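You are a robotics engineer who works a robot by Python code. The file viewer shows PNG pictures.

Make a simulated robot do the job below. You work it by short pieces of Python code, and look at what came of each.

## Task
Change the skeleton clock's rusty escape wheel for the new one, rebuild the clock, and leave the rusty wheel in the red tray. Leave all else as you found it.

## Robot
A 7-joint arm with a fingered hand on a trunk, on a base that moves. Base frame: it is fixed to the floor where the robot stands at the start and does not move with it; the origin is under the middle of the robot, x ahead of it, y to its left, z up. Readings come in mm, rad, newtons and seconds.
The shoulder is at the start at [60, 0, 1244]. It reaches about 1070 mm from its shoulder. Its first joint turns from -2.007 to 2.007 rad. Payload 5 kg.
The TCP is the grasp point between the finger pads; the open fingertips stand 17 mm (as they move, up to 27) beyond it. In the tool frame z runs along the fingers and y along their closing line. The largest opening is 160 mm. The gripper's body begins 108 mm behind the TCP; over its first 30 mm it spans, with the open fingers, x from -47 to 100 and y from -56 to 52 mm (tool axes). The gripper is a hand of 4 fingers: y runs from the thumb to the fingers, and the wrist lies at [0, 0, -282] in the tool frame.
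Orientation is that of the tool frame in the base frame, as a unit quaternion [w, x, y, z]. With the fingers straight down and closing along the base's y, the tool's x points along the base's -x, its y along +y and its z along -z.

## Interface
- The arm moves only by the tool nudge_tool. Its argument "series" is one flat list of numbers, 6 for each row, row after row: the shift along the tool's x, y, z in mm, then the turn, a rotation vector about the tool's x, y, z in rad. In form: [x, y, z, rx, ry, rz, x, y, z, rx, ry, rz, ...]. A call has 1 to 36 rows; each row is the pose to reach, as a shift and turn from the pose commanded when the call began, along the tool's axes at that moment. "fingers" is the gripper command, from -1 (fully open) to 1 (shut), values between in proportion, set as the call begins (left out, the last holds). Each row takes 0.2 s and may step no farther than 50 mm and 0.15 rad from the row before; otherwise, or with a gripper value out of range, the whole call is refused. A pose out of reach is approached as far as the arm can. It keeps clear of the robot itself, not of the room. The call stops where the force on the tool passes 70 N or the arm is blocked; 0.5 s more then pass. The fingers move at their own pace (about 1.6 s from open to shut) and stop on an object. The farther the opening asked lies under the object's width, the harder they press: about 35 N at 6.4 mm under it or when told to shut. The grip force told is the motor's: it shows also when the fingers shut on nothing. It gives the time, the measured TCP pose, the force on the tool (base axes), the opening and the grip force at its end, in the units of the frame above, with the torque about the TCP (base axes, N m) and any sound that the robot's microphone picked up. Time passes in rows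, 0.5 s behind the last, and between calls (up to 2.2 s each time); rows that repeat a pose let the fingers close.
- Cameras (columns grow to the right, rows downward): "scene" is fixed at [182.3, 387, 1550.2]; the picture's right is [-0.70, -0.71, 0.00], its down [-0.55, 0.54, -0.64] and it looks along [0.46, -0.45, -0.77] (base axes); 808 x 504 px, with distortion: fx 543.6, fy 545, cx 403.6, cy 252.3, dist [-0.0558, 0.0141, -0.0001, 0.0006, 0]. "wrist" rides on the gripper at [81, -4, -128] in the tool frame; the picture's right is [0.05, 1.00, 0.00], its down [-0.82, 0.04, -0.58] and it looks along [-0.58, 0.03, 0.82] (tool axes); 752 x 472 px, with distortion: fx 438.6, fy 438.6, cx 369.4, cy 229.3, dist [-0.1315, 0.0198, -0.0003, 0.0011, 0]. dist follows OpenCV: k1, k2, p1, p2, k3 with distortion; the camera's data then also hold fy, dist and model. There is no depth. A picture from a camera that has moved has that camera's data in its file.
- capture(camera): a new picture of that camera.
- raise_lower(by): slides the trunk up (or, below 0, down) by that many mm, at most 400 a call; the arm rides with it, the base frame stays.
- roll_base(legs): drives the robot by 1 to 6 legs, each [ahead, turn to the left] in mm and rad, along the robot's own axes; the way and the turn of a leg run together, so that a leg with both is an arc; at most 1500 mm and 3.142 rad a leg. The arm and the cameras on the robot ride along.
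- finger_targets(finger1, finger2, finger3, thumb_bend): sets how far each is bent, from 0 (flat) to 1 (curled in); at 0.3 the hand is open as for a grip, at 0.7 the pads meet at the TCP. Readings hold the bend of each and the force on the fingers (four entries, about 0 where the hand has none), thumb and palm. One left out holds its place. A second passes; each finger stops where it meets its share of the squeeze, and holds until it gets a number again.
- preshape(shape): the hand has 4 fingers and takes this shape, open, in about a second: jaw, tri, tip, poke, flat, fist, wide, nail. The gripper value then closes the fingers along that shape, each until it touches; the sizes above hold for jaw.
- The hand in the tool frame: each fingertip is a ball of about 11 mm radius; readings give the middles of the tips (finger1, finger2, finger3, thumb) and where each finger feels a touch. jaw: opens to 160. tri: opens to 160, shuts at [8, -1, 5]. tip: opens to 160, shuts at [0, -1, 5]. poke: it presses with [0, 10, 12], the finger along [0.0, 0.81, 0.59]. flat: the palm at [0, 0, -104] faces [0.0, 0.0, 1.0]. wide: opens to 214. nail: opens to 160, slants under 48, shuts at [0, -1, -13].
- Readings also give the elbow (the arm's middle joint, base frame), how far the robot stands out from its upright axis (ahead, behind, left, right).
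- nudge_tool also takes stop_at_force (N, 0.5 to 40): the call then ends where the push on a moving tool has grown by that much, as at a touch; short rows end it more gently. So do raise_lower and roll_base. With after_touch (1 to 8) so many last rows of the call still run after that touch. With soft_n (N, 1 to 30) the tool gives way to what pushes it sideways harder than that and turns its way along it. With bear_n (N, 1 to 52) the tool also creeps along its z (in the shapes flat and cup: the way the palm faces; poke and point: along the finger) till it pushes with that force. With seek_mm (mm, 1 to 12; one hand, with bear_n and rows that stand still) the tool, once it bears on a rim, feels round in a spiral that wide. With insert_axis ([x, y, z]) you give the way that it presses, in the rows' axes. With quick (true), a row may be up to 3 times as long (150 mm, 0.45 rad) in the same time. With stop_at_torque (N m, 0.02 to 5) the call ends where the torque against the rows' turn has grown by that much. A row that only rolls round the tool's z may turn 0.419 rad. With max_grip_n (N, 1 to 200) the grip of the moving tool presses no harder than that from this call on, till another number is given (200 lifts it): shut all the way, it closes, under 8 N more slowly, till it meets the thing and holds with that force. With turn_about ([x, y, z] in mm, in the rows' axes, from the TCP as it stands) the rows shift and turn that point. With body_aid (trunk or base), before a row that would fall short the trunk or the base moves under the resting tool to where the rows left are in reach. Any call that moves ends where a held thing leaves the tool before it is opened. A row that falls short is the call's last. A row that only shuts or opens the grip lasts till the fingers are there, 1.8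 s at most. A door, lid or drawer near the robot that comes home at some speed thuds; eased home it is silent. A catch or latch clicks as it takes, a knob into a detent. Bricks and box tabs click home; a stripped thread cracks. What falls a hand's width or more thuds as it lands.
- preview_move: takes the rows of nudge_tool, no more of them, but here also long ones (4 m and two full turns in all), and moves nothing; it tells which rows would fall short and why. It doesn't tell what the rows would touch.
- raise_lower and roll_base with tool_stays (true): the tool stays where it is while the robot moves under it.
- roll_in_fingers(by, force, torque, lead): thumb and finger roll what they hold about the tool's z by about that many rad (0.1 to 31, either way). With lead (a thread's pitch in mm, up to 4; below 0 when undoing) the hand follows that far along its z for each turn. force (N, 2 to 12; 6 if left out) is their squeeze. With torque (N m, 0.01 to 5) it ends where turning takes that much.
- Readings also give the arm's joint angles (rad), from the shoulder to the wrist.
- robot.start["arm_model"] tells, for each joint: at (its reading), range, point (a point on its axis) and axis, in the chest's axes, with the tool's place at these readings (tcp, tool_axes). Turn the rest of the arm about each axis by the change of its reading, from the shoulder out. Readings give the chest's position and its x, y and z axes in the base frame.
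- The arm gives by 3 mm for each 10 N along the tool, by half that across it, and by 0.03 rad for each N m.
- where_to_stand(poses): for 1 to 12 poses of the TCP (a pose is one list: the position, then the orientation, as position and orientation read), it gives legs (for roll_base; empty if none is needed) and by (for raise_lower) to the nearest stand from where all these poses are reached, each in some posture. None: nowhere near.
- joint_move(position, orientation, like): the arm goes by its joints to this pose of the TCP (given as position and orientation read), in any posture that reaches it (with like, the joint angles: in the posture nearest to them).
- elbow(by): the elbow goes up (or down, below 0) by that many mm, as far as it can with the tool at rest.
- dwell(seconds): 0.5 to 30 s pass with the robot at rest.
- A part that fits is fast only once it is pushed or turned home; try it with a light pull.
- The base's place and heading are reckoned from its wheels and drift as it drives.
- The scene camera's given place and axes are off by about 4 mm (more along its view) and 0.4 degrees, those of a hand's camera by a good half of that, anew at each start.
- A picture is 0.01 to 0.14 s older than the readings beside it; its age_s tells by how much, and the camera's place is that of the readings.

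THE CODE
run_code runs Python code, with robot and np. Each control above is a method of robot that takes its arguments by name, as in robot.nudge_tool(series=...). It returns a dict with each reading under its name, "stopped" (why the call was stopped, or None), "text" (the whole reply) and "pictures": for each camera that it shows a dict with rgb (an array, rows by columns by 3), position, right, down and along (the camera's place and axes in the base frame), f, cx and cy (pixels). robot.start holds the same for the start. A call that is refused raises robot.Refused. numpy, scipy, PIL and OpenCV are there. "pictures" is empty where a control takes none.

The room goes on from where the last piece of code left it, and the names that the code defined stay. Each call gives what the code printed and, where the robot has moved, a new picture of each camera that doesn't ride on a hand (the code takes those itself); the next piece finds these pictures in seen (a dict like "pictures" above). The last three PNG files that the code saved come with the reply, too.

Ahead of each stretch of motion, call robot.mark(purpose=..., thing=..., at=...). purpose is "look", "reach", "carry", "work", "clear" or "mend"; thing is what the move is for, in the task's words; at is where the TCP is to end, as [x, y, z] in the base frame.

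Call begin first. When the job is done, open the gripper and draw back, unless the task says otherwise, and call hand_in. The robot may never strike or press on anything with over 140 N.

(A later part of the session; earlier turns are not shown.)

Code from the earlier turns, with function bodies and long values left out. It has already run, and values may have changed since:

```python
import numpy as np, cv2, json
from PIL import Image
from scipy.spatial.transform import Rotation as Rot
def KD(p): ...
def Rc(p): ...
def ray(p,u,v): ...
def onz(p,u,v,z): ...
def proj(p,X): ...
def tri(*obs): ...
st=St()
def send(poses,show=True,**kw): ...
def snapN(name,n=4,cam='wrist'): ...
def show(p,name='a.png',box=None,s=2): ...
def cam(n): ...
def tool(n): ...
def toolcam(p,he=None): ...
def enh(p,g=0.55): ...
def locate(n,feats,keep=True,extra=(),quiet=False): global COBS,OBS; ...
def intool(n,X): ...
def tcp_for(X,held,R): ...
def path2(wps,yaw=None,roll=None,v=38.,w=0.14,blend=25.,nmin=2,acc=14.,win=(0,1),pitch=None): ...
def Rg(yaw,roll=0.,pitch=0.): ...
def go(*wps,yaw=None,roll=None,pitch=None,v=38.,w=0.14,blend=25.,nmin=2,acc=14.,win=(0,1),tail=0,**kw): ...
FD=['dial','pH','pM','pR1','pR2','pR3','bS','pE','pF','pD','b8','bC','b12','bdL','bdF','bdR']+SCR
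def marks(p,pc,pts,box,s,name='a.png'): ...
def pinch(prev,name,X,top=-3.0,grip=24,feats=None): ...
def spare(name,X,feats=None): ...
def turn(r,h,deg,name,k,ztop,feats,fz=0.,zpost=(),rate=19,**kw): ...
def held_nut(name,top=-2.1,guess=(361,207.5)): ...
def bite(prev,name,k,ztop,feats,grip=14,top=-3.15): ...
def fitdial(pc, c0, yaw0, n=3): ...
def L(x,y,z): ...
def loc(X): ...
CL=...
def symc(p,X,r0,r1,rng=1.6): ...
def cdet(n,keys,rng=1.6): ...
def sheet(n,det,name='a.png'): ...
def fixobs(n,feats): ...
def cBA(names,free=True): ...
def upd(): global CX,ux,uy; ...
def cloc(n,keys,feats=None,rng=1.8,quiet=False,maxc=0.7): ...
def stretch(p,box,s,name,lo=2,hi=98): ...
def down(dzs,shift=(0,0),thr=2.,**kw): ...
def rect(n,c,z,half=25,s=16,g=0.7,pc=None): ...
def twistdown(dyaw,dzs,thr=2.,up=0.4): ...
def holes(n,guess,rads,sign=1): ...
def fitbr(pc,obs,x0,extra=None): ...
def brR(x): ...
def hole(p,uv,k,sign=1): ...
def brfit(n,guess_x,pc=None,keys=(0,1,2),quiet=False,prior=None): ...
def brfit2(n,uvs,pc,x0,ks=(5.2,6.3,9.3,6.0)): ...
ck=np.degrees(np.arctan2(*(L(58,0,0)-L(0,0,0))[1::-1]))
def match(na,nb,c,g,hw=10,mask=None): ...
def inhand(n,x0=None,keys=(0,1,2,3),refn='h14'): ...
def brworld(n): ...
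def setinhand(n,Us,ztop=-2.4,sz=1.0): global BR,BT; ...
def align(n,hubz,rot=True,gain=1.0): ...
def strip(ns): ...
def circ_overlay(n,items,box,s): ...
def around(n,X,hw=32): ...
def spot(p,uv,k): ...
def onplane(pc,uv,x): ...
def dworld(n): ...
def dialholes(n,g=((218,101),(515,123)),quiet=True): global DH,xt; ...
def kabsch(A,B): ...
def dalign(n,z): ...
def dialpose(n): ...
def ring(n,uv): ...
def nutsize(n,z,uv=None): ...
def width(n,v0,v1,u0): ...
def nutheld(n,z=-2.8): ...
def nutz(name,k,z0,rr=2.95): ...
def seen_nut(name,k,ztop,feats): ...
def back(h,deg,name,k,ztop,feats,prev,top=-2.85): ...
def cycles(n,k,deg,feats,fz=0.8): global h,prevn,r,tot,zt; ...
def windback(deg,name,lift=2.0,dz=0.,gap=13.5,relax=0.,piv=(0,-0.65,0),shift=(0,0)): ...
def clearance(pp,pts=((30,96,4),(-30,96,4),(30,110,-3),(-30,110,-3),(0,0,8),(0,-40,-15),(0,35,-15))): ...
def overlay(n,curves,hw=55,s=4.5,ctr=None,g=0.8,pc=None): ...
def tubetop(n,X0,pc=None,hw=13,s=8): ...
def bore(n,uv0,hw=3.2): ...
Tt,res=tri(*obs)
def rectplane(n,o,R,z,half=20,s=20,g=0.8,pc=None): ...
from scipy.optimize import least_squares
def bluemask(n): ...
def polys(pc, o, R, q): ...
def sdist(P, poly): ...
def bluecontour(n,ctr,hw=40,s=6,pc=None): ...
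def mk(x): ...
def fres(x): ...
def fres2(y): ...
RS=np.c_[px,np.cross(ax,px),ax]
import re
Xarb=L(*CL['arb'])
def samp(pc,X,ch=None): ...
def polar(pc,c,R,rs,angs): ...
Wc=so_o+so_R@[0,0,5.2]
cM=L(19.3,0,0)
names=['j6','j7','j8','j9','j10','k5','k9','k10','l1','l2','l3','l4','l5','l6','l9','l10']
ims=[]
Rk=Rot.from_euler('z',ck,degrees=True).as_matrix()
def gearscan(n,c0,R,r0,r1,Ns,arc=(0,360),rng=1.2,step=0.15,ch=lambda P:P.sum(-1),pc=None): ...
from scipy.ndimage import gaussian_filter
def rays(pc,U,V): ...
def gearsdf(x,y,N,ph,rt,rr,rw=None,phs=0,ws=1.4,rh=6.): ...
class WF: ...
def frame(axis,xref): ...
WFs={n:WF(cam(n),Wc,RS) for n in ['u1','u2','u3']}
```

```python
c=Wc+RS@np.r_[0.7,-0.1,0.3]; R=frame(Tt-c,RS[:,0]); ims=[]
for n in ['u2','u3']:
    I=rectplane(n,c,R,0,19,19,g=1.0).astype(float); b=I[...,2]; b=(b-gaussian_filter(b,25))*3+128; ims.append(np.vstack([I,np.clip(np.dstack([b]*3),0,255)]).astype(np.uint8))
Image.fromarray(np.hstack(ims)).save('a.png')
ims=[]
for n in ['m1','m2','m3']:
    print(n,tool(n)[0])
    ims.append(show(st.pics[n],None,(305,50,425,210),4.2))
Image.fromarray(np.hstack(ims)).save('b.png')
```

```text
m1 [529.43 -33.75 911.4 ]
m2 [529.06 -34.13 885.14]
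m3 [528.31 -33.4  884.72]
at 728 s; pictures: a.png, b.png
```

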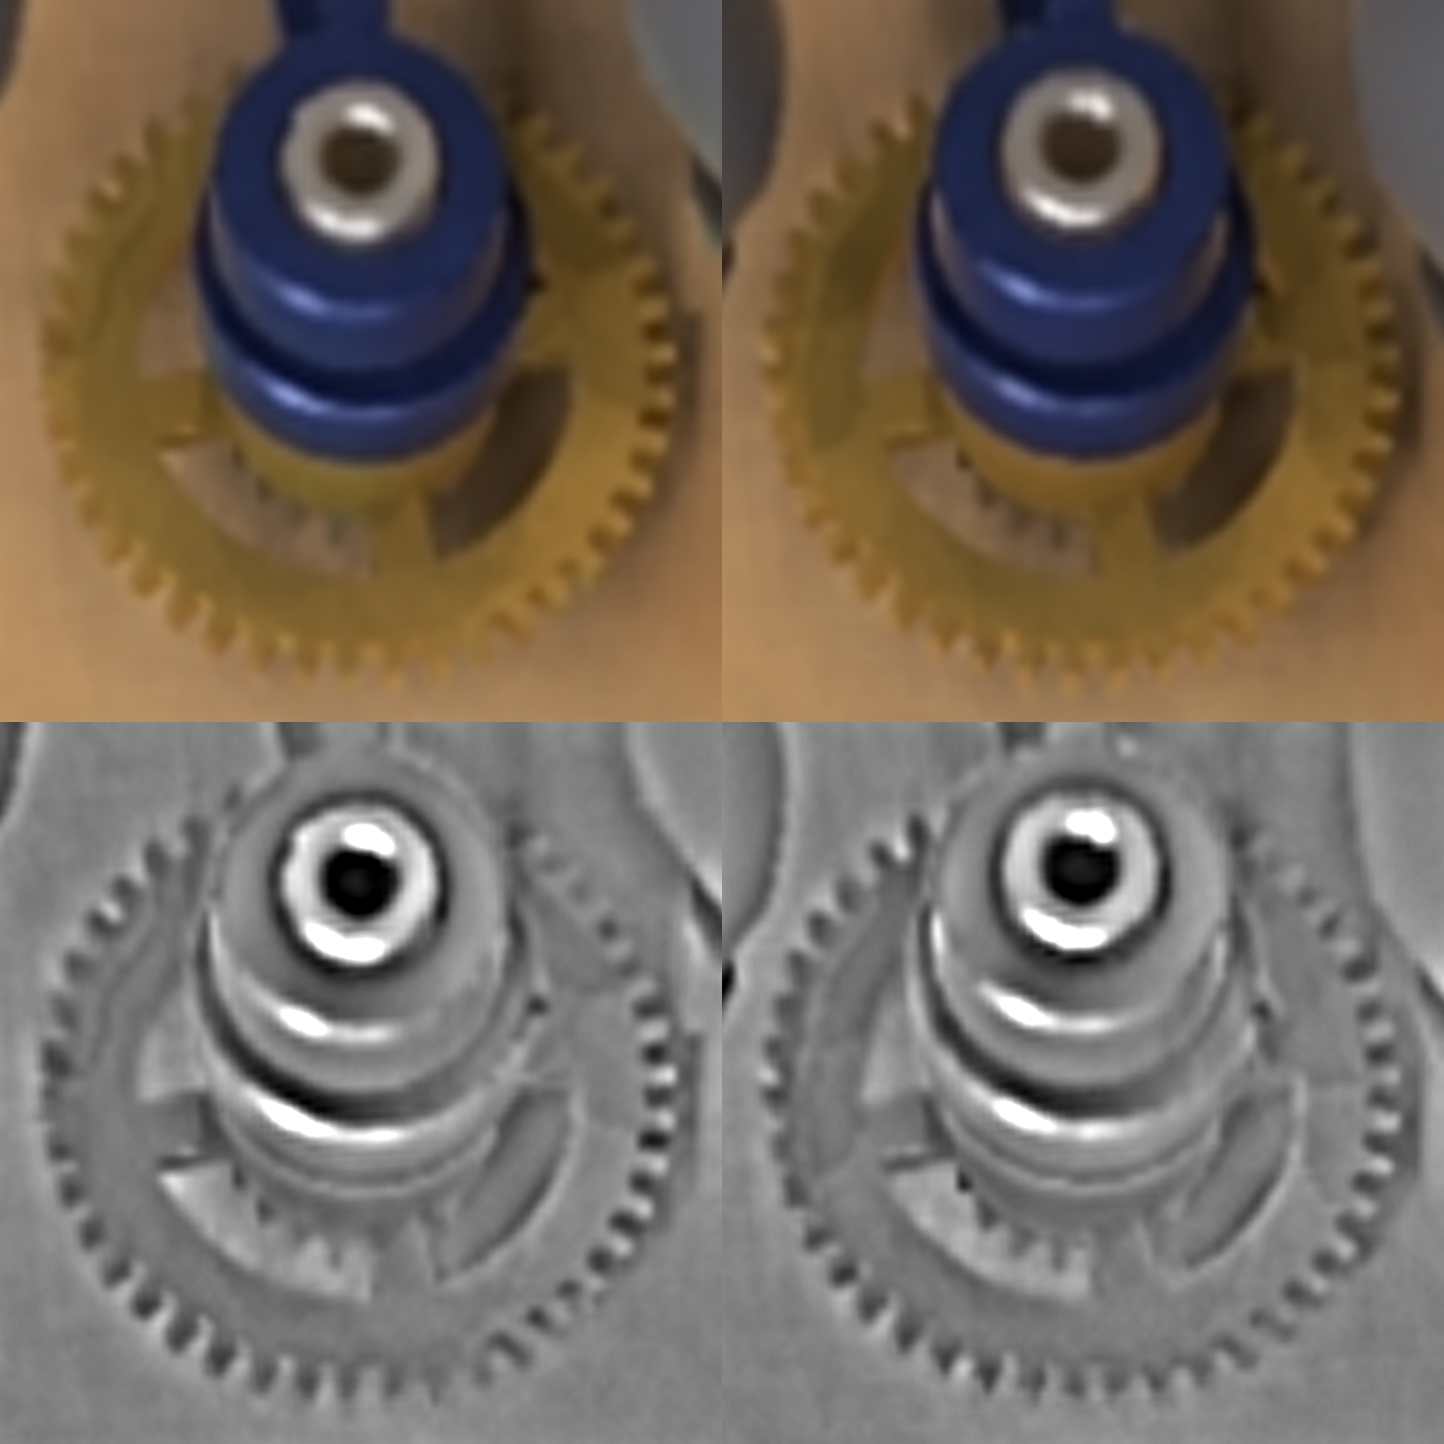

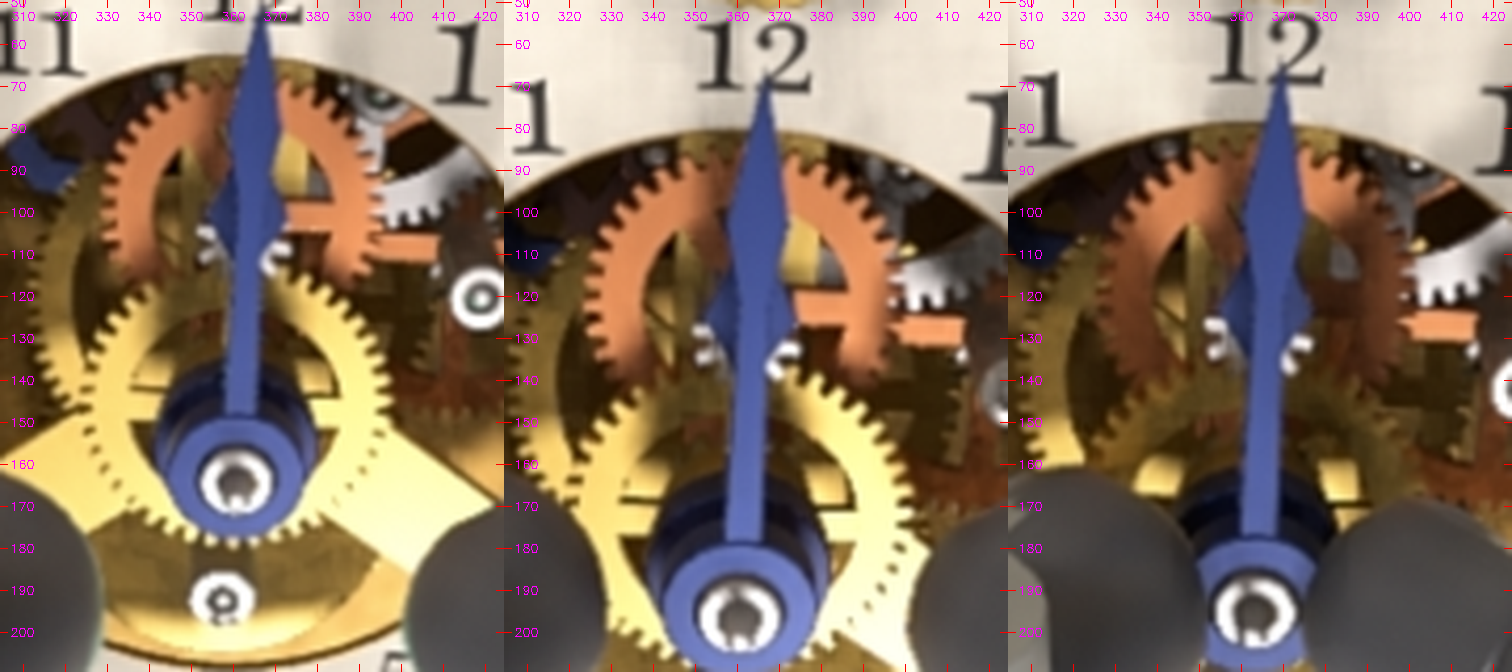

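```python
obs=[]
for n,uv0 in (('m1',(360.5,164.5)),('m2',(361,197))):
    uv=bore(n,uv0,5); obs.append((cam(n),*uv)); print(n,uv)
B0,res=tri(*obs); print(B0,res)
tips=[(cam('m1'),367.3,47.5),(cam('m2'),367.6,66.5)]
Mt0=onz(cam('m2'),367.6,66.5,877.); print('minute tip',Mt0,np.degrees(np.arctan2(*(Mt0-B0)[1::-1])))
for n in ['m1','m2']:
    print(n,gearscan(n,np.r_[B0[:2],861.],np.eye(3),15.3,16.3,[40,41,42,43,44],arc=(-125,125),rng=1.5,step=.25))
    print(n,gearscan(n,np.r_[B0[0]+19.3,B0[1]-2,858.6],np.eye(3),13.3,14.2,[36,37,38],arc=(-125,125),rng=1.5,step=.25,ch=lambda P:P[...,0]-0.3*P[...,2]))
ims=[rect('m1',(B0[0]+10,B0[1]),861.3,half=30,s=12),rect('m2',(B0[0]+10,B0[1]),861.3,half=30,s=12)]
Image.fromarray(np.hstack(ims)).save('a.png')
```

```text
m1 [360.32 163.83]
m2 [360.43 195.68]
[528.86 -32.55 879.15] [0.09, 0.09]
minute tip [574.94 -37.4  877.  ] -6.0052249418952055
m1 {40: (0.48, 0.25, -0.25, 5.4), 41: (0.544, -0.25, -0.25, 5.23), 42: (0.515, -0.75, -0.25, 5.11), 43: (0.393, -1.5, 0.0, 4.84), 44: (0.319, -1.5, 0.75, 2.69)}
m1 {36: (0.485, 1.25, 0.0, 8.93), 37: (0.529, 0.75, 0.0, 8.58), 38: (0.487, 0.25, 0.25, 7.93)}
m2 {40: (0.478, 0.0, -0.5, 6.09), 41: (0.447, -0.5, -0.5, 5.74), 42: (0.447, -1.0, -0.25, 4.96), 43: (0.387, -1.5, 0.0, 4.47), 44: (0.287, -1.5, 0.75, 2.37)}
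m2 {36: (0.51, 1.25, 0.25, 8.26), 37: (0.515, 0.75, 0.25, 8.09), 38: (0.439, 0.25, 0.25, 7.88)}
at 728 s; pictures: a.png
```

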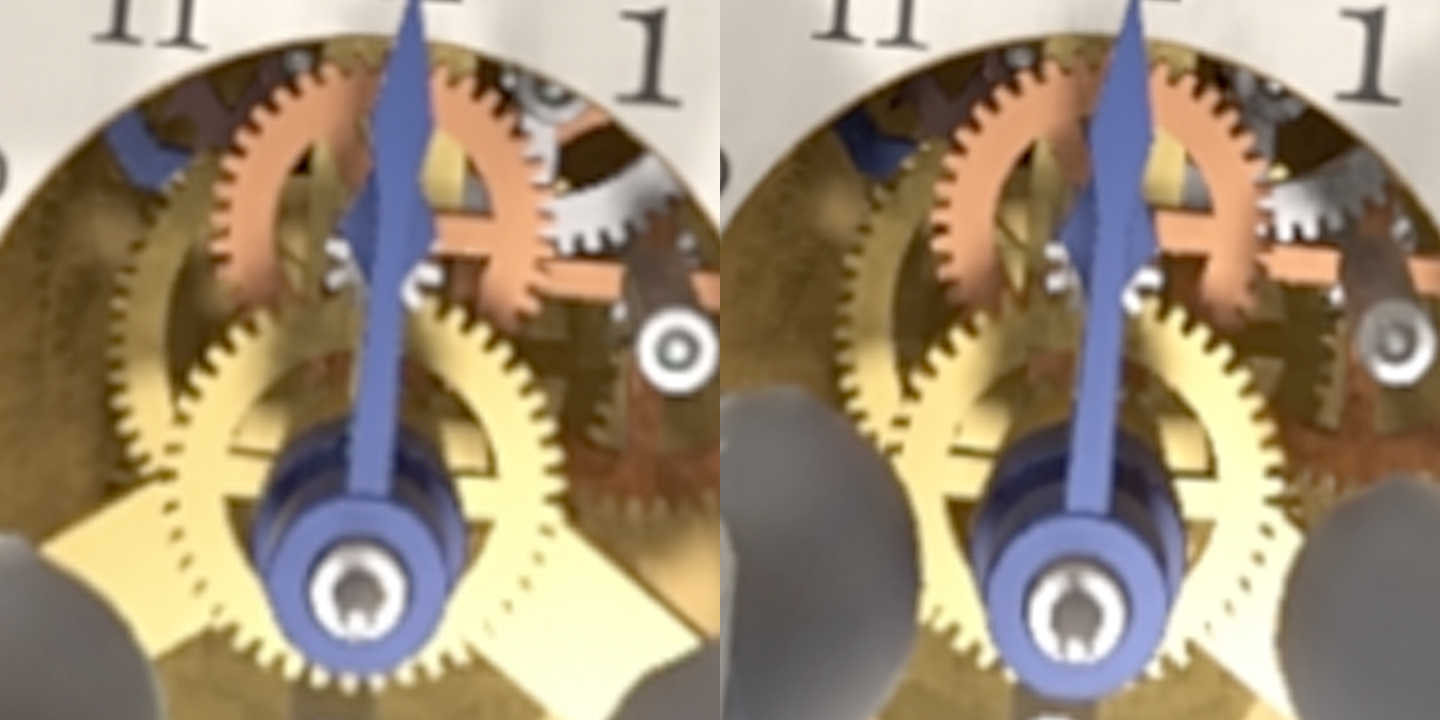

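```python
def tipfit(pc,uv0,root,L=7.5,chan=lambda im:im[...,0]):
    # centre line of a pointed tip: returns the tip pixel, from the two edges of the diamond
    im=chan(pc['rgb'].astype(np.float32)); uv=np.array(uv0,float); d=uv-np.array(root,float); d/=np.linalg.norm(d); nn=np.array([-d[1],d[0]])
    ss=np.arange(-L-3,-2.9,0.5); tt=np.arange(-7,7.01,0.125); cs=[]; ws=[]
    for s_ in ss:
        P=uv+s_*d+tt[:,None]*nn; v=cv2.remap(im,P[None,:,0].astype(np.float32),P[None,:,1].astype(np.float32),cv2.INTER_CUBIC)[0]
        bg=np.linspace(v[:8].mean(),v[-8:].mean(),len(v)); w=np.clip((bg-v)/(bg-im_fg),0,1.2); w[w<0.12]=0; cs.append((w*tt).sum()/w.sum()); ws.append(w.sum()*0.125)
    a=np.polyfit(ss,ws,1); s0=-a[1]/a[0]; return uv+s0*d+np.mean(cs)*nn,np.mean(cs),s0
im_fg=35.
TIP={}
for n,m,h in (('u1',(360.5,250),(377.5,219)),('u2',(357,288.5),(376.5,254)),('u3',(359,300),(379,266.5)),('u5',(357,302),(375.3,267.5))):
    pc=st.pics[n]; b=bore(n,{'u1':(364,165.3),'u2':(360.8,198.2),'u3':(363.4,210.8),'u5':(359.2,211.2)}[n],5.3)
    tm=tipfit(pc,m,b); th=tipfit(pc,h,b+[2,-10],L=4); TIP[n]=(b,tm[0],th[0]); print(n,b,tm,th)
Mt,rm=tri(*[(cam(n),*TIP[n][1]) for n in ['u1','u2','u3']]); Ht,rh=tri(*[(cam(n),*TIP[n][2]) for n in ['u1','u2','u3']])
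c=Wc+RS@np.r_[0.6,-0.03,0.3]; R=frame(Tt-c,RS[:,0])
print(R.T@(Mt-Tt),rm,R.T@(Ht-Tt),rh,np.linalg.norm(Tt-c),R)
ims=[]
for n in ['j4','i10','f11']:
    pc=cam(n); u=proj(pc,Tt+R@[25,0,-5]).astype(int); box=(u[0]-50,u[1]-50,u[0]+50,u[1]+50); ims.append(marks(enh(st.pics[n],.6),pc,[Mt,Ht,Tt,c],box,4.6,None))
Image.fromarray(np.hstack(ims)).save('a.png')
```

```text
u1 [363.91 165.53] (array([359.78, 251.49]), np.float64(0.6573296637733241), np.float64(1.5131617713134962)) (array([377.18, 218.37]), np.float64(0.1979608079492522), np.float64(-0.6723689984216769))
u2 [360.84 198.28] (array([356.59, 290.42]), np.float64(0.32600867174880643), np.float64(1.9376249296424841)) (array([376.33, 254.94]), np.float64(0.35483655187007523), np.float64(0.8876472114941956))
u3 [363.41 210.78] (array([358.75, 301.91]), np.float64(0.15652030960296753), np.float64(1.9215127405763144)) (array([378.79, 266.45]), np.float64(0.1921975581214457), np.float64(-0.08892088789076992))
u5 [359.26 211.1 ] (array([356.79, 301.52]), np.float64(0.21885844420870276), np.float64(-0.47569063009094886)) (array([375.45, 267.72]), np.float64(-0.09873565922933442), np.float64(0.24329543838512424))
[48.82 -0.11 -4.91] [0.07, 0.3, 0.24] [29.24  7.21 -5.24] [0.07, 0.28, 0.21] 17.709809831385964 [[ 0.8  -0.48  0.36]
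 [ 0.54  0.84 -0.07]
 [-0.27  0.26  0.93]]
at 728 s; pictures: a.png
```

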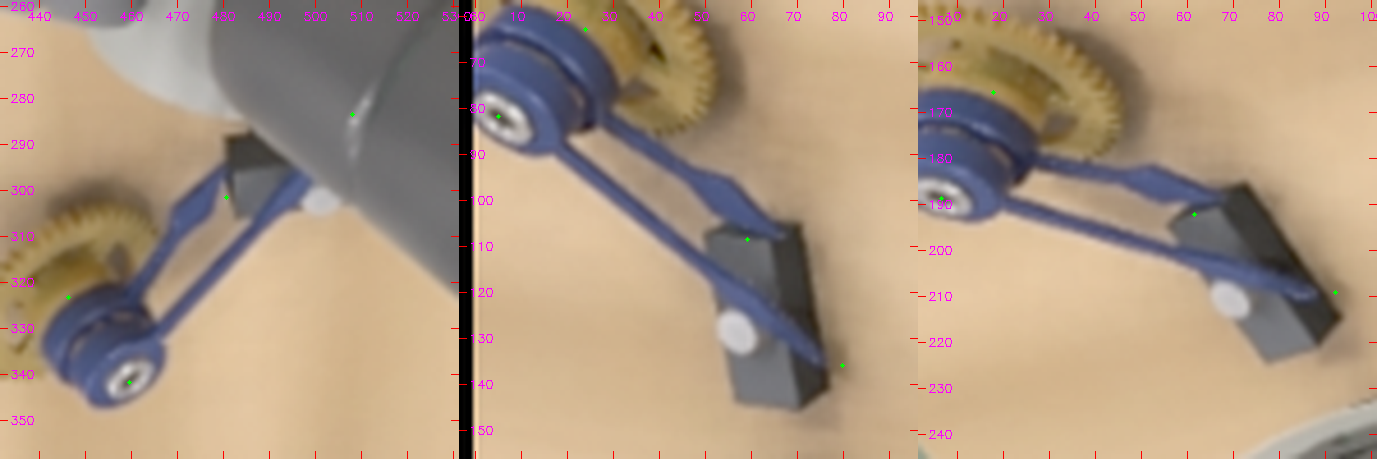

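```python
Mt,rm=tri(*[(cam(n),*TIP[n][1]) for n in ['u1','u2','u3']],(cam('i10'),76.2,136),(cam('f11'),88.8,210.6))
Ht,rh=tri(*[(cam(n),*TIP[n][2]) for n in ['u1','u2','u3']],(cam('i10'),67.8,107.8),(cam('f11'),69,189.8))
Ml=R.T@(Mt-Tt); Hl=R.T@(Ht-Tt); print(Ml,rm,Hl,rh)
SM=dict(Lm=np.hypot(*Ml[:2]),zm=Ml[2],Lh=np.hypot(*Hl[:2]),zh=Hl[2],zw=-17.7)
print(SM,np.degrees(np.arctan2(Ml[1],Ml[0])),np.degrees(np.arctan2(Hl[1],Hl[0])))
# in-hand pose in u5 (tool frame)
pc=toolcam(st.pics['u5']); b,tm,th=TIP['u5']
R00=np.diag([-1.,1,-1])
Bt=onz(pc,*b,-4.55); print('bore',Bt)
w5=WF(pc,Bt+[0,0,17.7],R00,arc=100)
def fw(x,N=42,w=w5,B=Bt):
    c=B+np.r_[x[:2],17.7]; R=frame(B-c,R00[:,0]); return w.res(w.mask(c,R,N,x[2],x[3],x[4],x[5],x[6],1.65,1.4))
for N in (41,42,43):
    best=min((np.sum(fw(np.r_[0,0,p0,16.7,15.4,11.4,np.radians(13)],N)**2),p0) for p0 in np.arange(6)/6*2*np.pi/N)
    s=least_squares(fw,np.r_[0,0,best[1],16.7,15.4,11.4,np.radians(13)],args=(N,),x_scale=[1,1,.05,1,1,1,.05],loss='soft_l1',max_nfev=30); print(N,round(s.cost),np.round(s.x,2),np.degrees(s.x[[2,6]]))
    s=least_squares(lambda y:fw(np.r_[y[:3],16.83,15.5,11.46,y[3]],N),s.x[[0,1,2,6]],x_scale=[1,1,.05,.05],loss='soft_l1',max_nfev=30); print('   fixed radii',round(s.cost),np.round(s.x,2),np.degrees(s.x[2:]))
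for uv,Ln in ((tm,SM['Lm']),(th,SM['Lh'])):
    o,d=ray(pc,*uv); ts=np.linspace(120,260,14001); X=o+ts[:,None]*d; k=np.argmin(np.abs(np.linalg.norm(X[:,:2]-Bt[:2],axis=1)-Ln)+100*(X[:,0]>0)); print(X[k]-Bt,np.degrees(np.arctan2(X[k,1]-Bt[1],-(X[k,0]-Bt[0]))))
```

```text
[47.25 -0.1  -3.18] [0.14, 0.28, 0.31, 0.11, 0.02] [32.32  7.35 -9.1 ] [0.56, 0.27, 0.13, 0.38, 0.63]
{'Lm': np.float64(47.246405658617164), 'zm': np.float64(-3.18400802986314), 'Lh': np.float64(33.14336535226109), 'zh': np.float64(-9.095754812041388), 'zw': -17.7} -0.11776579668216139 12.80504747768561
bore [-0.26 -1.87 -4.55]
41 2032 [-0.54  0.6   0.05 16.7  15.33 11.36  0.23] [ 2.62 13.02]
   fixed radii 2068 [-0.69  0.58  0.05  0.23] [ 2.81 13.46]
42 1895 [-0.74  0.56  0.11 16.83 15.5  11.47  0.24] [ 6.22 13.51]
   fixed radii 1895 [-0.73  0.56  0.11  0.24] [ 6.21 13.5 ]
43 1963 [-1.07  0.53  0.17 16.99 15.76 11.64  0.26] [ 9.88 14.72]
   fixed radii 2039 [-0.85  0.56  0.17  0.24] [ 9.84 13.94]
[-47.24   0.72   3.47] 0.8739517481542558
[-32.24   7.67   8.04] 13.384634347303352
at 728 s; pictures: none, as the robot has not moved
```

```python
ims=[stretch(st.pics[n],(335,140,395,225),8,None,1,99) for n in ['u3','u4','u5']]
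Image.fromarray(np.hstack(ims)).save('a.png')
for n in ['u3','u4']:
    print(n,intool(n,Tt),intool(n,c),intool(n,Mt),intool(n,Ht))
```

```text
u3 [-0.18 -0.34 -4.41] [-0.38 -0.2  13.3 ] [-47.46  -0.32  -1.75] [-32.59   7.14   4.27]
u4 [-0.33 -0.85 -4.62] [-0.52 -0.7  13.09] [-47.61  -0.86  -1.96] [-32.74   6.61   4.05]
at 728 s; pictures: a.png
```

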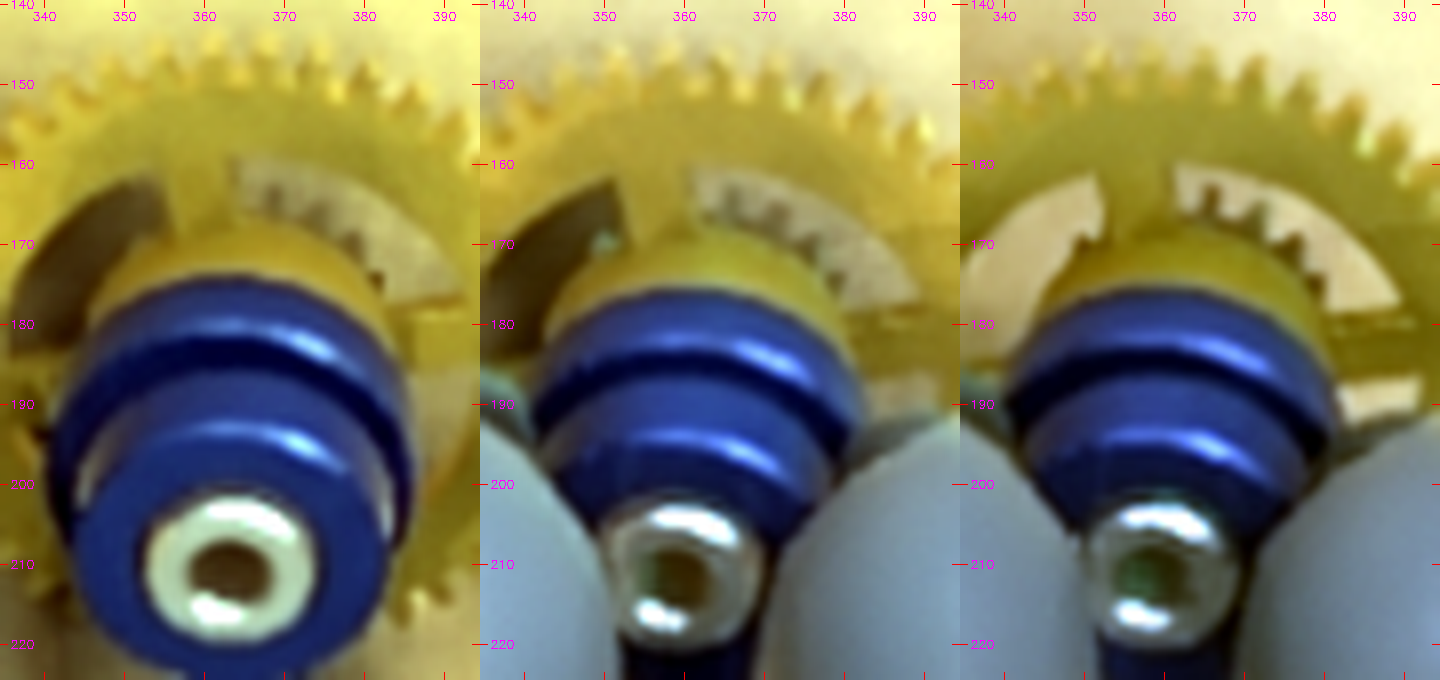

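```python
def upright(at,yaw):
    # roll, pitch that stand the tool-frame axis at (pointing up) upright
    s=least_squares(lambda q:(Rg(yaw,*q)@at)[:2],[0,0]); return s.x
Bt=np.array([-0.26,-1.87,-4.55]); dn=np.array([-0.45,0.62,17.7]); dn/=np.linalg.norm(dn); Ft=Bt+23.2*dn
yw=ck-13.4; rl,pt=upright(-dn,yw); print(rl,pt,Ft)
Rf=Rg(yw,rl,pt); Pf=tcp_for(Xarb+[0,0,5.],Ft,Rf); print(Pf)
wps=[np.array([515,-218,888.]),np.array([520,-160,916.]),Pf+[0,-25,7],Pf]
pp,_,_,_=path2(wps,yaw=yw,roll=rl,pitch=pt,v=24.,acc=7.,win=(0.0,0.8))
print(len(pp),clearance([(st.p,st.R)]+pp,pts=((30,100,2),(-30,100,2))))
print([np.round(p_+R_@Ft,0).tolist() for p_,R_ in pp])
r=go(*wps,yaw=yw,roll=rl,pitch=pt,v=24.,acc=7.,win=(0.0,0.8),tail=1)
p=snapN('u6'); locate('u6',FD,keep=False)
show(enh(p,.8),'a.png',None,1.5); show(enh(p,.8),'b.png',(270,110,470,320),5);
```

```text
-2.0055030647400365 1.456358634341271 [-0.85 -1.06 18.63]
[524.8  -26.18 907.05]
13 (np.float64(13.42459723135375), ((-30, 100, 2), array([ 509.95, -118.65,  868.07]), 858))
[[512.0, -225.0, 833.0], [512.0, -222.0, 845.0], [513.0, -216.0, 863.0], [515.0, -199.0, 879.0], [518.0, -178.0, 889.0], [519.0, -155.0, 895.0], [521.0, -132.0, 897.0], [522.0, -109.0, 896.0], [523.0, -86.0, 896.0], [524.0, -62.0, 895.0], [525.0, -43.0, 893.0], [525.0, -32.0, 889.0], [525.0, -28.0, 888.0]]
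t 730.4 stop None | pos [525.0, -25.1, 907.9] cmd [524.8  -26.18 907.05] d [0.2  1.08 0.85] drot [1. 7. 3.] | F [-0.6, 0.3, -0.4] T [0.02, 0.01, 0.0] gap 3.6 gf 11.9 ff [0.0, 10.3, 0.1, 0.0, 10.4, 0.0]
    touch: [-, [-1.2, 5.1, -2.2], -, [0.5, -9.4, -0.6]] / joints allow a turn about the tool's z of: [6.109, -2.094]
u6 tool [524.81 -26.25 908.24] -cmd [ 0.01 -0.07  1.19] rot [-3.37  5.52  3.1 ] sd [0.05 0.05 0.08] | used {'t3': 0.2, 't5': 0.2, 't9': 0.3, 't10': 0.4, 'pH': 0.6, 'pM': 0.3, 'pR3': 0.8, 'pF': 0.8, 'sRBR': 0.2, 'sLBR': 0.2, 'b8': 0.4, 'bC': 0.4, 'b12': 0.3, 'bdL': 0.2, 'dial_i': 0.2, 'dial_o': 0.2} bad ['pE']
at 730 s; pictures: scene, a.png, b.png
```

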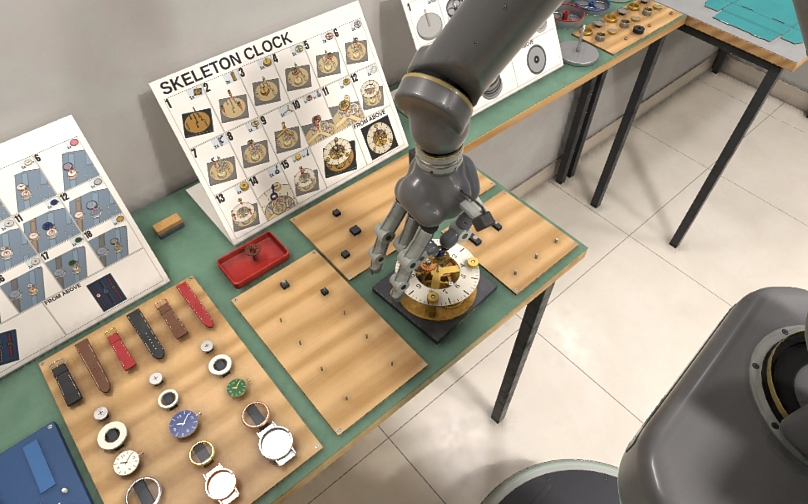

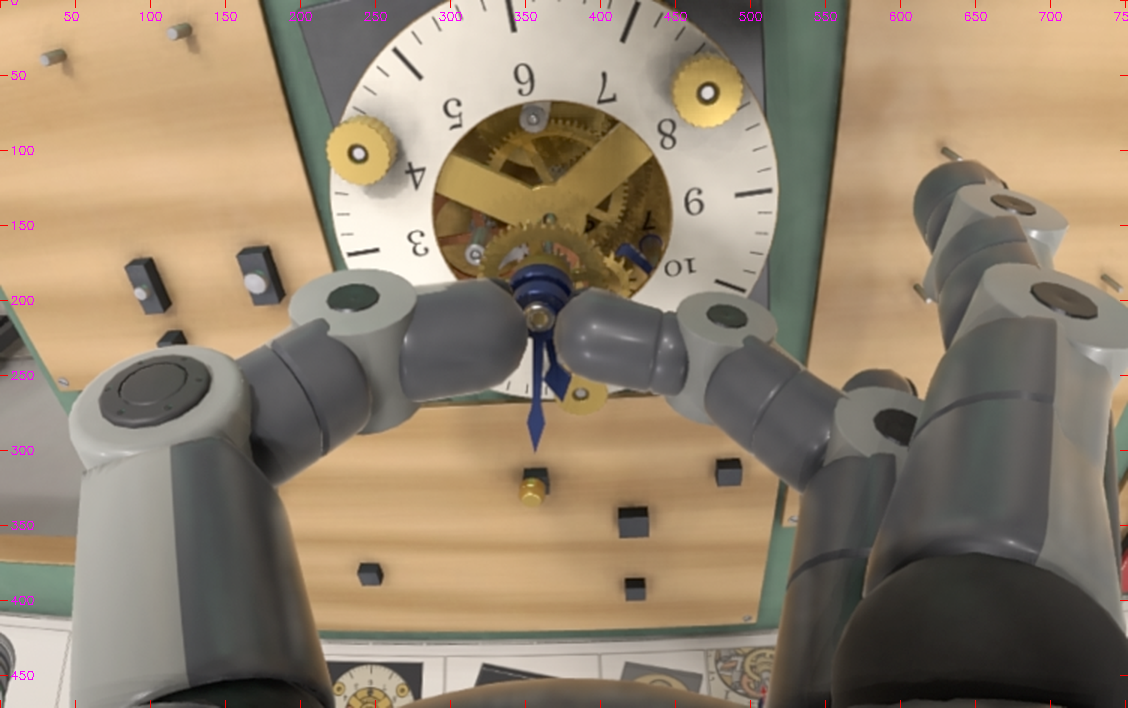

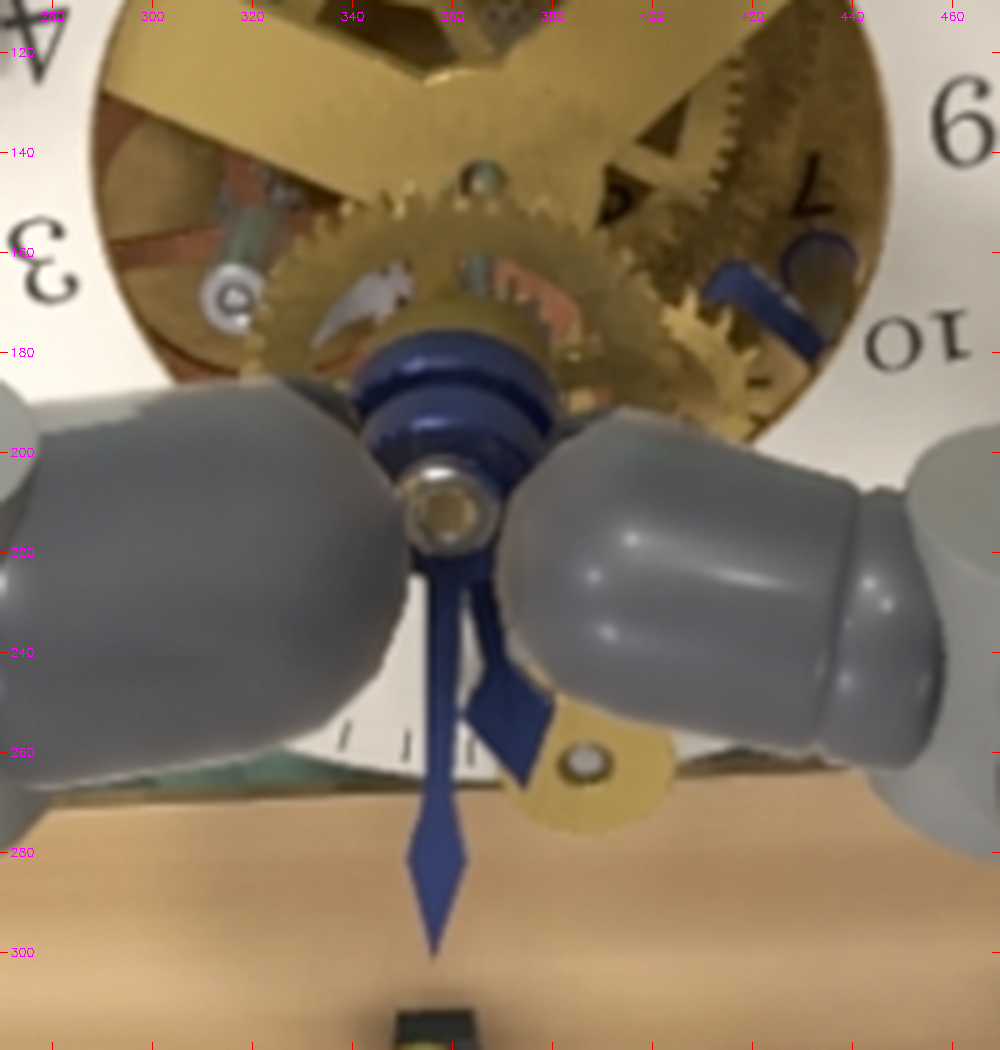

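```python
def ringc(n,uv0):
    # centre of the tube's top against the blue hub, by the outer edge of the ring
    im=st.pics[n]['rgb'].astype(np.float32); ch=im[...,0]; uv=np.array(uv0,float); a=np.radians(np.r_[np.arange(-140,-39,6),np.arange(45,136,6)]); rs=np.arange(6.5,13,0.1)
    P=[]
    for t in a:
        Q=uv+rs[:,None]*[np.cos(t),np.sin(t)*0.92]; v=cv2.remap(ch,Q[None,:,0].astype(np.float32),Q[None,:,1].astype(np.float32),cv2.INTER_CUBIC)[0]
        g=np.gradient(np.log(v+10)); P.append(Q[np.argmin(g)])
    P=np.array(P); s=least_squares(lambda q:np.hypot(P[:,0]-q[0],(P[:,1]-q[1])/0.92)-q[2],[*uv,10],loss='cauchy',f_scale=0.3); return s.x
for n in ['u4','u5','u6']: print(n,ringc(n,(359.2,211.3)))
pc=st.pics['u6']; print(tipfit(pc,(356.3,302),(359,211)))
t,Rt=tool('u6'); F=t+Rt@Ft; print('foot',F,'arbor',Xarb,F-Xarb,'axis',Rt@-dn)
cloc('u6',['n12','n4','n8','third','barrel'])
t,Rt=tool('u6'); F=t+Rt@Ft; print('foot',F,'arbor',Xarb,F-Xarb,'axis',Rt@-dn)
pts=[Xarb-[0,0,z] for z in np.arange(0,30,2.5)]
I=marks(enh(pc,.8),cam('u6'),pts,(325,125,400,230),9,None); J=show(enh(pc,.8),None,(325,125,400,230),9)
Image.fromarray(np.hstack([I,J])).save('a.png')
```

```text
u4 [360.06 211.92   9.89]
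u5 [359.02 211.82  10.2 ]
u6 [358.79 212.05   9.96]
(array([356.22, 301.78]), np.float64(0.08414869304043968), np.float64(-0.21559795575019972))
foot [524.72 -28.06 889.65] arbor [524.8  -27.93 883.46] [-0.08 -0.13  6.19] axis [0.01 0.   1.  ]
u6 tool [525.17 -26.69 908.13] err [ 0.37 -0.51  1.08] rot [-2.09  6.15  3.8 ] {'n12': 0.3, 'n4': 0.1, 'n8': 0.1, 'third': 0.5, 'barrel': 3.6, 'pH': 0.2, 'pM': 0.1, 'pR3': 0.2, 'pE': 4.0, 'pF': 0.3, 'sRBR': 0.2, 'sLBR': 0.1, 'b8': 0.0, 'b12': 0.2}
foot [525.07 -28.48 889.54] arbor [524.8  -27.93 883.46] [ 0.26 -0.55  6.08] axis [0.01 0.   1.  ]
at 730 s; pictures: a.png
```

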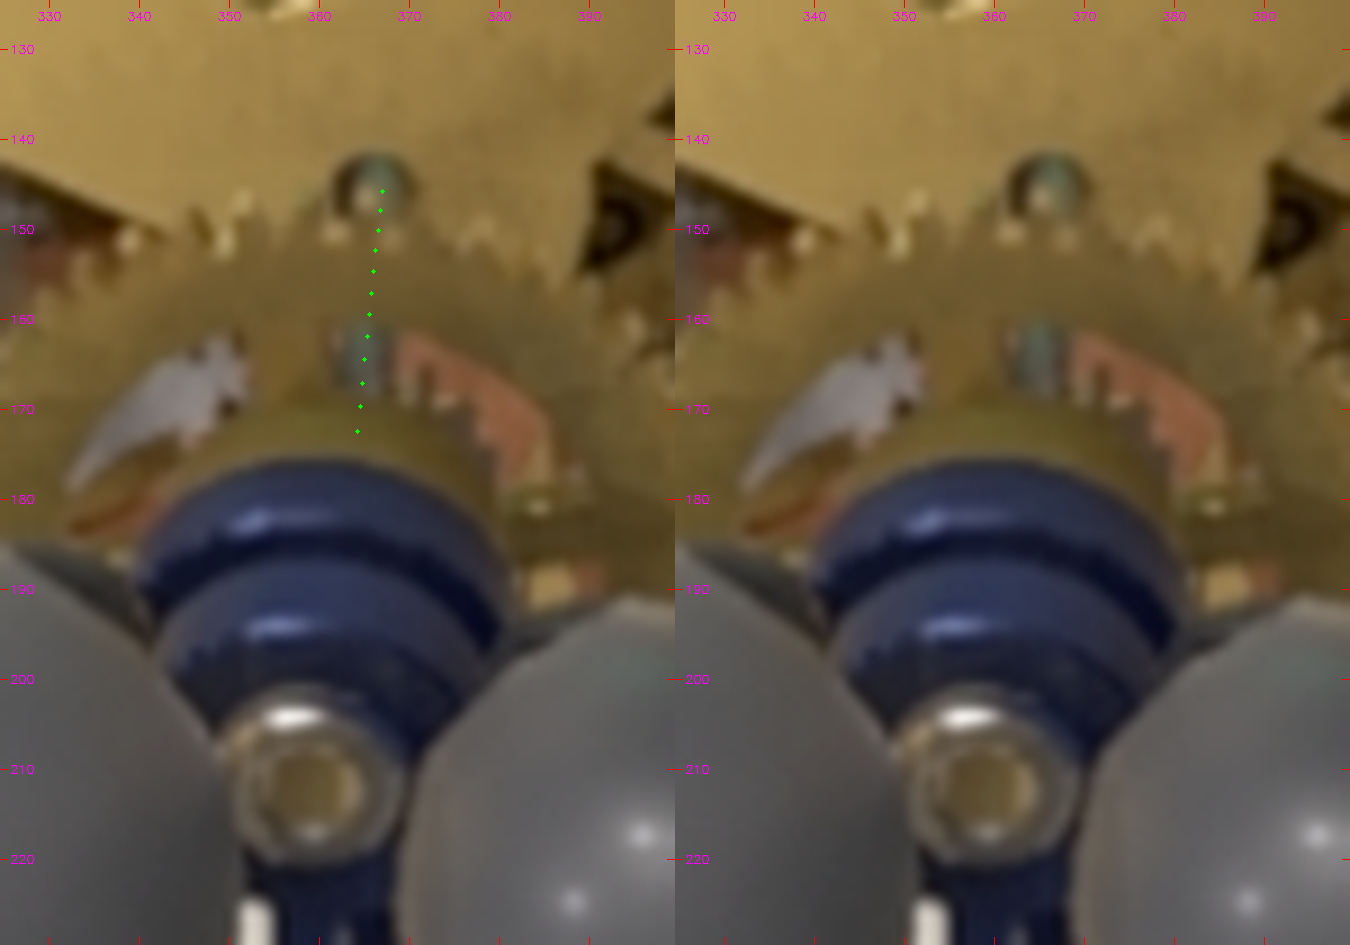

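```python
r=down([-2,-4,-5.3,-6.4,-7.5,-8.7,-10,-11.5,-13],shift=(-0.15,0.5),thr=2.6)
p=snapN('u7'); cloc('u7',['n12','n4','n8','third'])
t,Rt=tool('u7'); F=t+Rt@Ft; print('foot',F,F-Xarb,'axis',Rt@-dn)
print(ringc('u7',(359.2,211.3)),tipfit(p,(356.3,302),(359,211)))
show(enh(p,.8),'b.png',(270,110,470,320),5);
```

```text
t 732.5 stop None | pos [525.2, -26.5, 894.7] cmd [524.65 -25.68 894.05] d [ 0.55 -0.82  0.65] drot [1. 7. 3.] | F [0.7, -1.0, 0.0] T [0.0, -0.02, 0.0] gap 3.6 gf 11.5 ff [0.0, 10.1, 0.1, 0.0, 10.5, 0.0]
    touch: [-, [-0.5, 5.0, -2.2], -, [0.0, -9.2, -0.7]] / joints allow a turn about the tool's z of: [5.934, -2.094]
u7 tool [525.12 -25.91 895.23] err [ 0.47 -0.23  1.17] rot [-0.7   6.69  4.63] {'n12': 0.2, 'n4': 0.0, 'n8': 0.1, 'third': 0.1, 'pH': 0.1, 'pM': 0.1, 'pR3': 0.7, 'pF': 3.4, 'sRBR': 0.1, 'sBBL': 0.9, 'b8': 0.4, 'b12': 0.4}
foot [525.01 -27.67 876.63] [ 0.21  0.26 -6.82] axis [0.01 0.   1.  ]
[359.06 211.69  10.42] (array([356.1 , 303.21]), np.float64(0.16752543316909763), np.float64(1.2135307192029186))
at 733 s; pictures: scene, b.png
```

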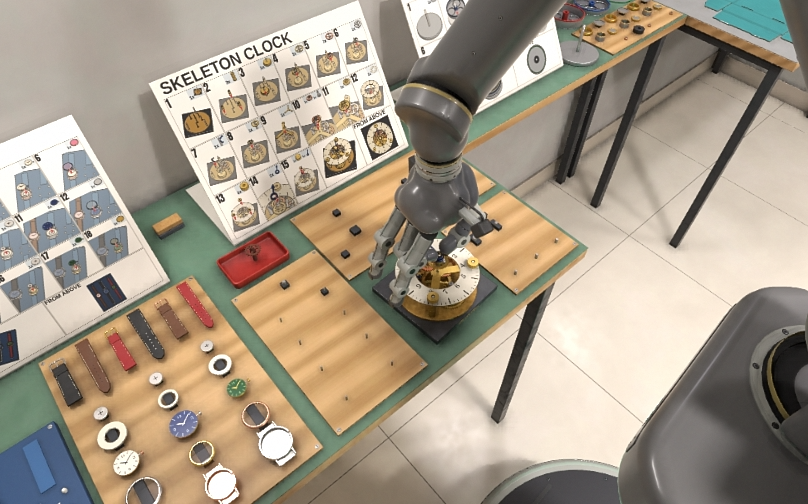

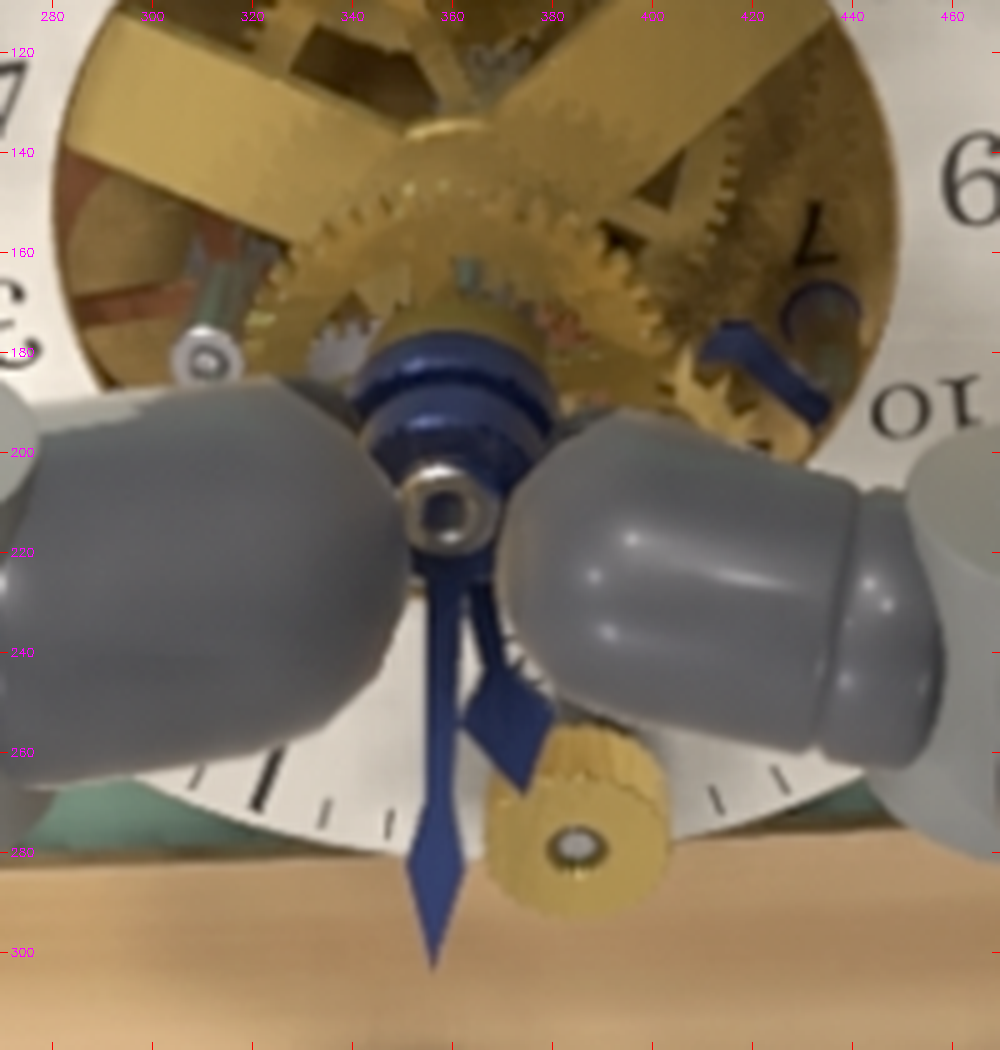

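```python
def pointers(n,m,h,ztop,quiet=False):
    pc=cam(n); b=proj(pc,np.r_[Xarb[:2],ztop]); out=[]
    for uv,L_,zz,root in ((m,7.5,SM['zm'],b),(h,4,SM['zh'],b+[2,-10])):
        if uv is None: out.append(np.nan); continue
        X=onz(pc,*uv,ztop+zz); d=X[:2]-Xarb[:2]; out.append(np.degrees(np.arctan2(d[1],d[0]))-ck)
        if not quiet: print('  tip',np.round(X,1),'len',round(float(np.linalg.norm(d)),1),'angle from 12',round(out[-1],2))
    return out
t,Rt=tool('u7'); zt=(t+Rt@Bt)[2]; print(zt,t+Rt@Bt)
pointers('u7',(356.1,303.2),(374.4,268.4),zt)
# the same for the first state
for n,m in (('m2',(367.6,66.5)),):
    X=onz(cam(n),*m,B0[2]+SM['zm']); print(X,np.linalg.norm(X[:2]-B0[:2]),np.degrees(np.arctan2(*(X-B0)[1::-1])))
print(B0)
```

```text
899.8332054300909 [525.17 -27.66 899.83]
  tip [570.6 -36.9 896.6] len 46.7 angle from 12 -12.3
  tip [558.1 -27.5 890.7] len 33.3 angle from 12 -0.5
[574.67 -37.41 875.97] 46.062952737170654 -6.055327285115723
[528.86 -32.55 879.15]
at 733 s; pictures: none, as the robot has not moved
```

```python
def axturn(deg,dzs,nturn=None,shift=(0,0),thr=None,**kw):
    # turn about the upright line through the held bore, while sinking; the turn is done within nturn rows
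    C=st.p+st.R@Bt; n=len(dzs); nturn=n if nturn is None else nturn; pp=[]; ys=[]
    for k,z in enumerate(dzs):
        f=min(1,(k+1)/nturn); y=st.yaw+deg*f; R=Rg(y,st.roll,st.pitch); pp.append((C+np.r_[np.array(shift)*f,z]-R@Bt,R)); ys.append(y)
    if thr: kw['stop_at_force']=thr
    r=send(pp,**kw); st.yaw=ys[-1]
    if r['stopped']:
        m=re.search(r'row (\d+)',r['stopped']); k=min(int(m.group(1)),n)-1 if m else n-1; j=max(k-1,0)
        st.p=0.5*(pp[k][0]+pp[j][0]); st.yaw=0.5*(ys[k]+ys[j]); st.R=Rg(st.yaw,st.roll,st.pitch); print('stopped in row',k+1,st.p)
    return r
r=axturn(1.2,[-2.5,-5.5,-8.5,-11,-13,-14.2,-15.1,-15.9,-16.7],nturn=3,shift=(-0.3,-0.2),thr=2.6)
p=snapN('u8'); cloc('u8',['n12','n4','n8','third'])
t,Rt=tool('u8'); B=t+Rt@Bt; print('bore',B,B-Xarb,'axis',Rt@-dn)
print(ringc('u8',(359.2,211.3)),tipfit(p,(356.3,302),(359,211)))
show(enh(p,.8),'b.png',(270,110,470,320),5);
```

```text
t 734.7 stop None | pos [524.5, -25.4, 879.5] cmd [524.31 -25.88 877.35] d [0.19 0.48 2.15] drot [-1.  5. -3.] | F [-0.6, -0.2, -0.8] T [-0.03, -0.02, 0.01] gap 3.6 gf 12.4 ff [0.0, 10.3, 0.1, 0.0, 10.2, 0.0]
    touch: [-, [-1.5, 4.7, -1.7], -, [-0.1, -9.5, -0.9]] / joints allow a turn about the tool's z of: [5.76, -2.094]
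u8 tool [524.82 -26.01 879.2 ] err [ 0.51 -0.13  1.85] rot [-1.29  6.59 -1.49] {'n12': 0.2, 'n4': 0.1, 'n8': 0.1, 'third': 5.9, 'pH': 0.0, 'pM': 0.1, 'pR3': 0.4, 'sBFR': 0.2, 'sBBL': 0.5, 'b8': 0.2, 'b12': 0.4}
bore [524.9  -27.75 883.81] [0.09 0.18 0.35] axis [0.01 0.   1.  ]
[359.13 211.57  10.44] (array([355.99, 303.68]), np.float64(0.26387309369669304), np.float64(1.685085141675041))
at 735 s; pictures: scene, b.png
```

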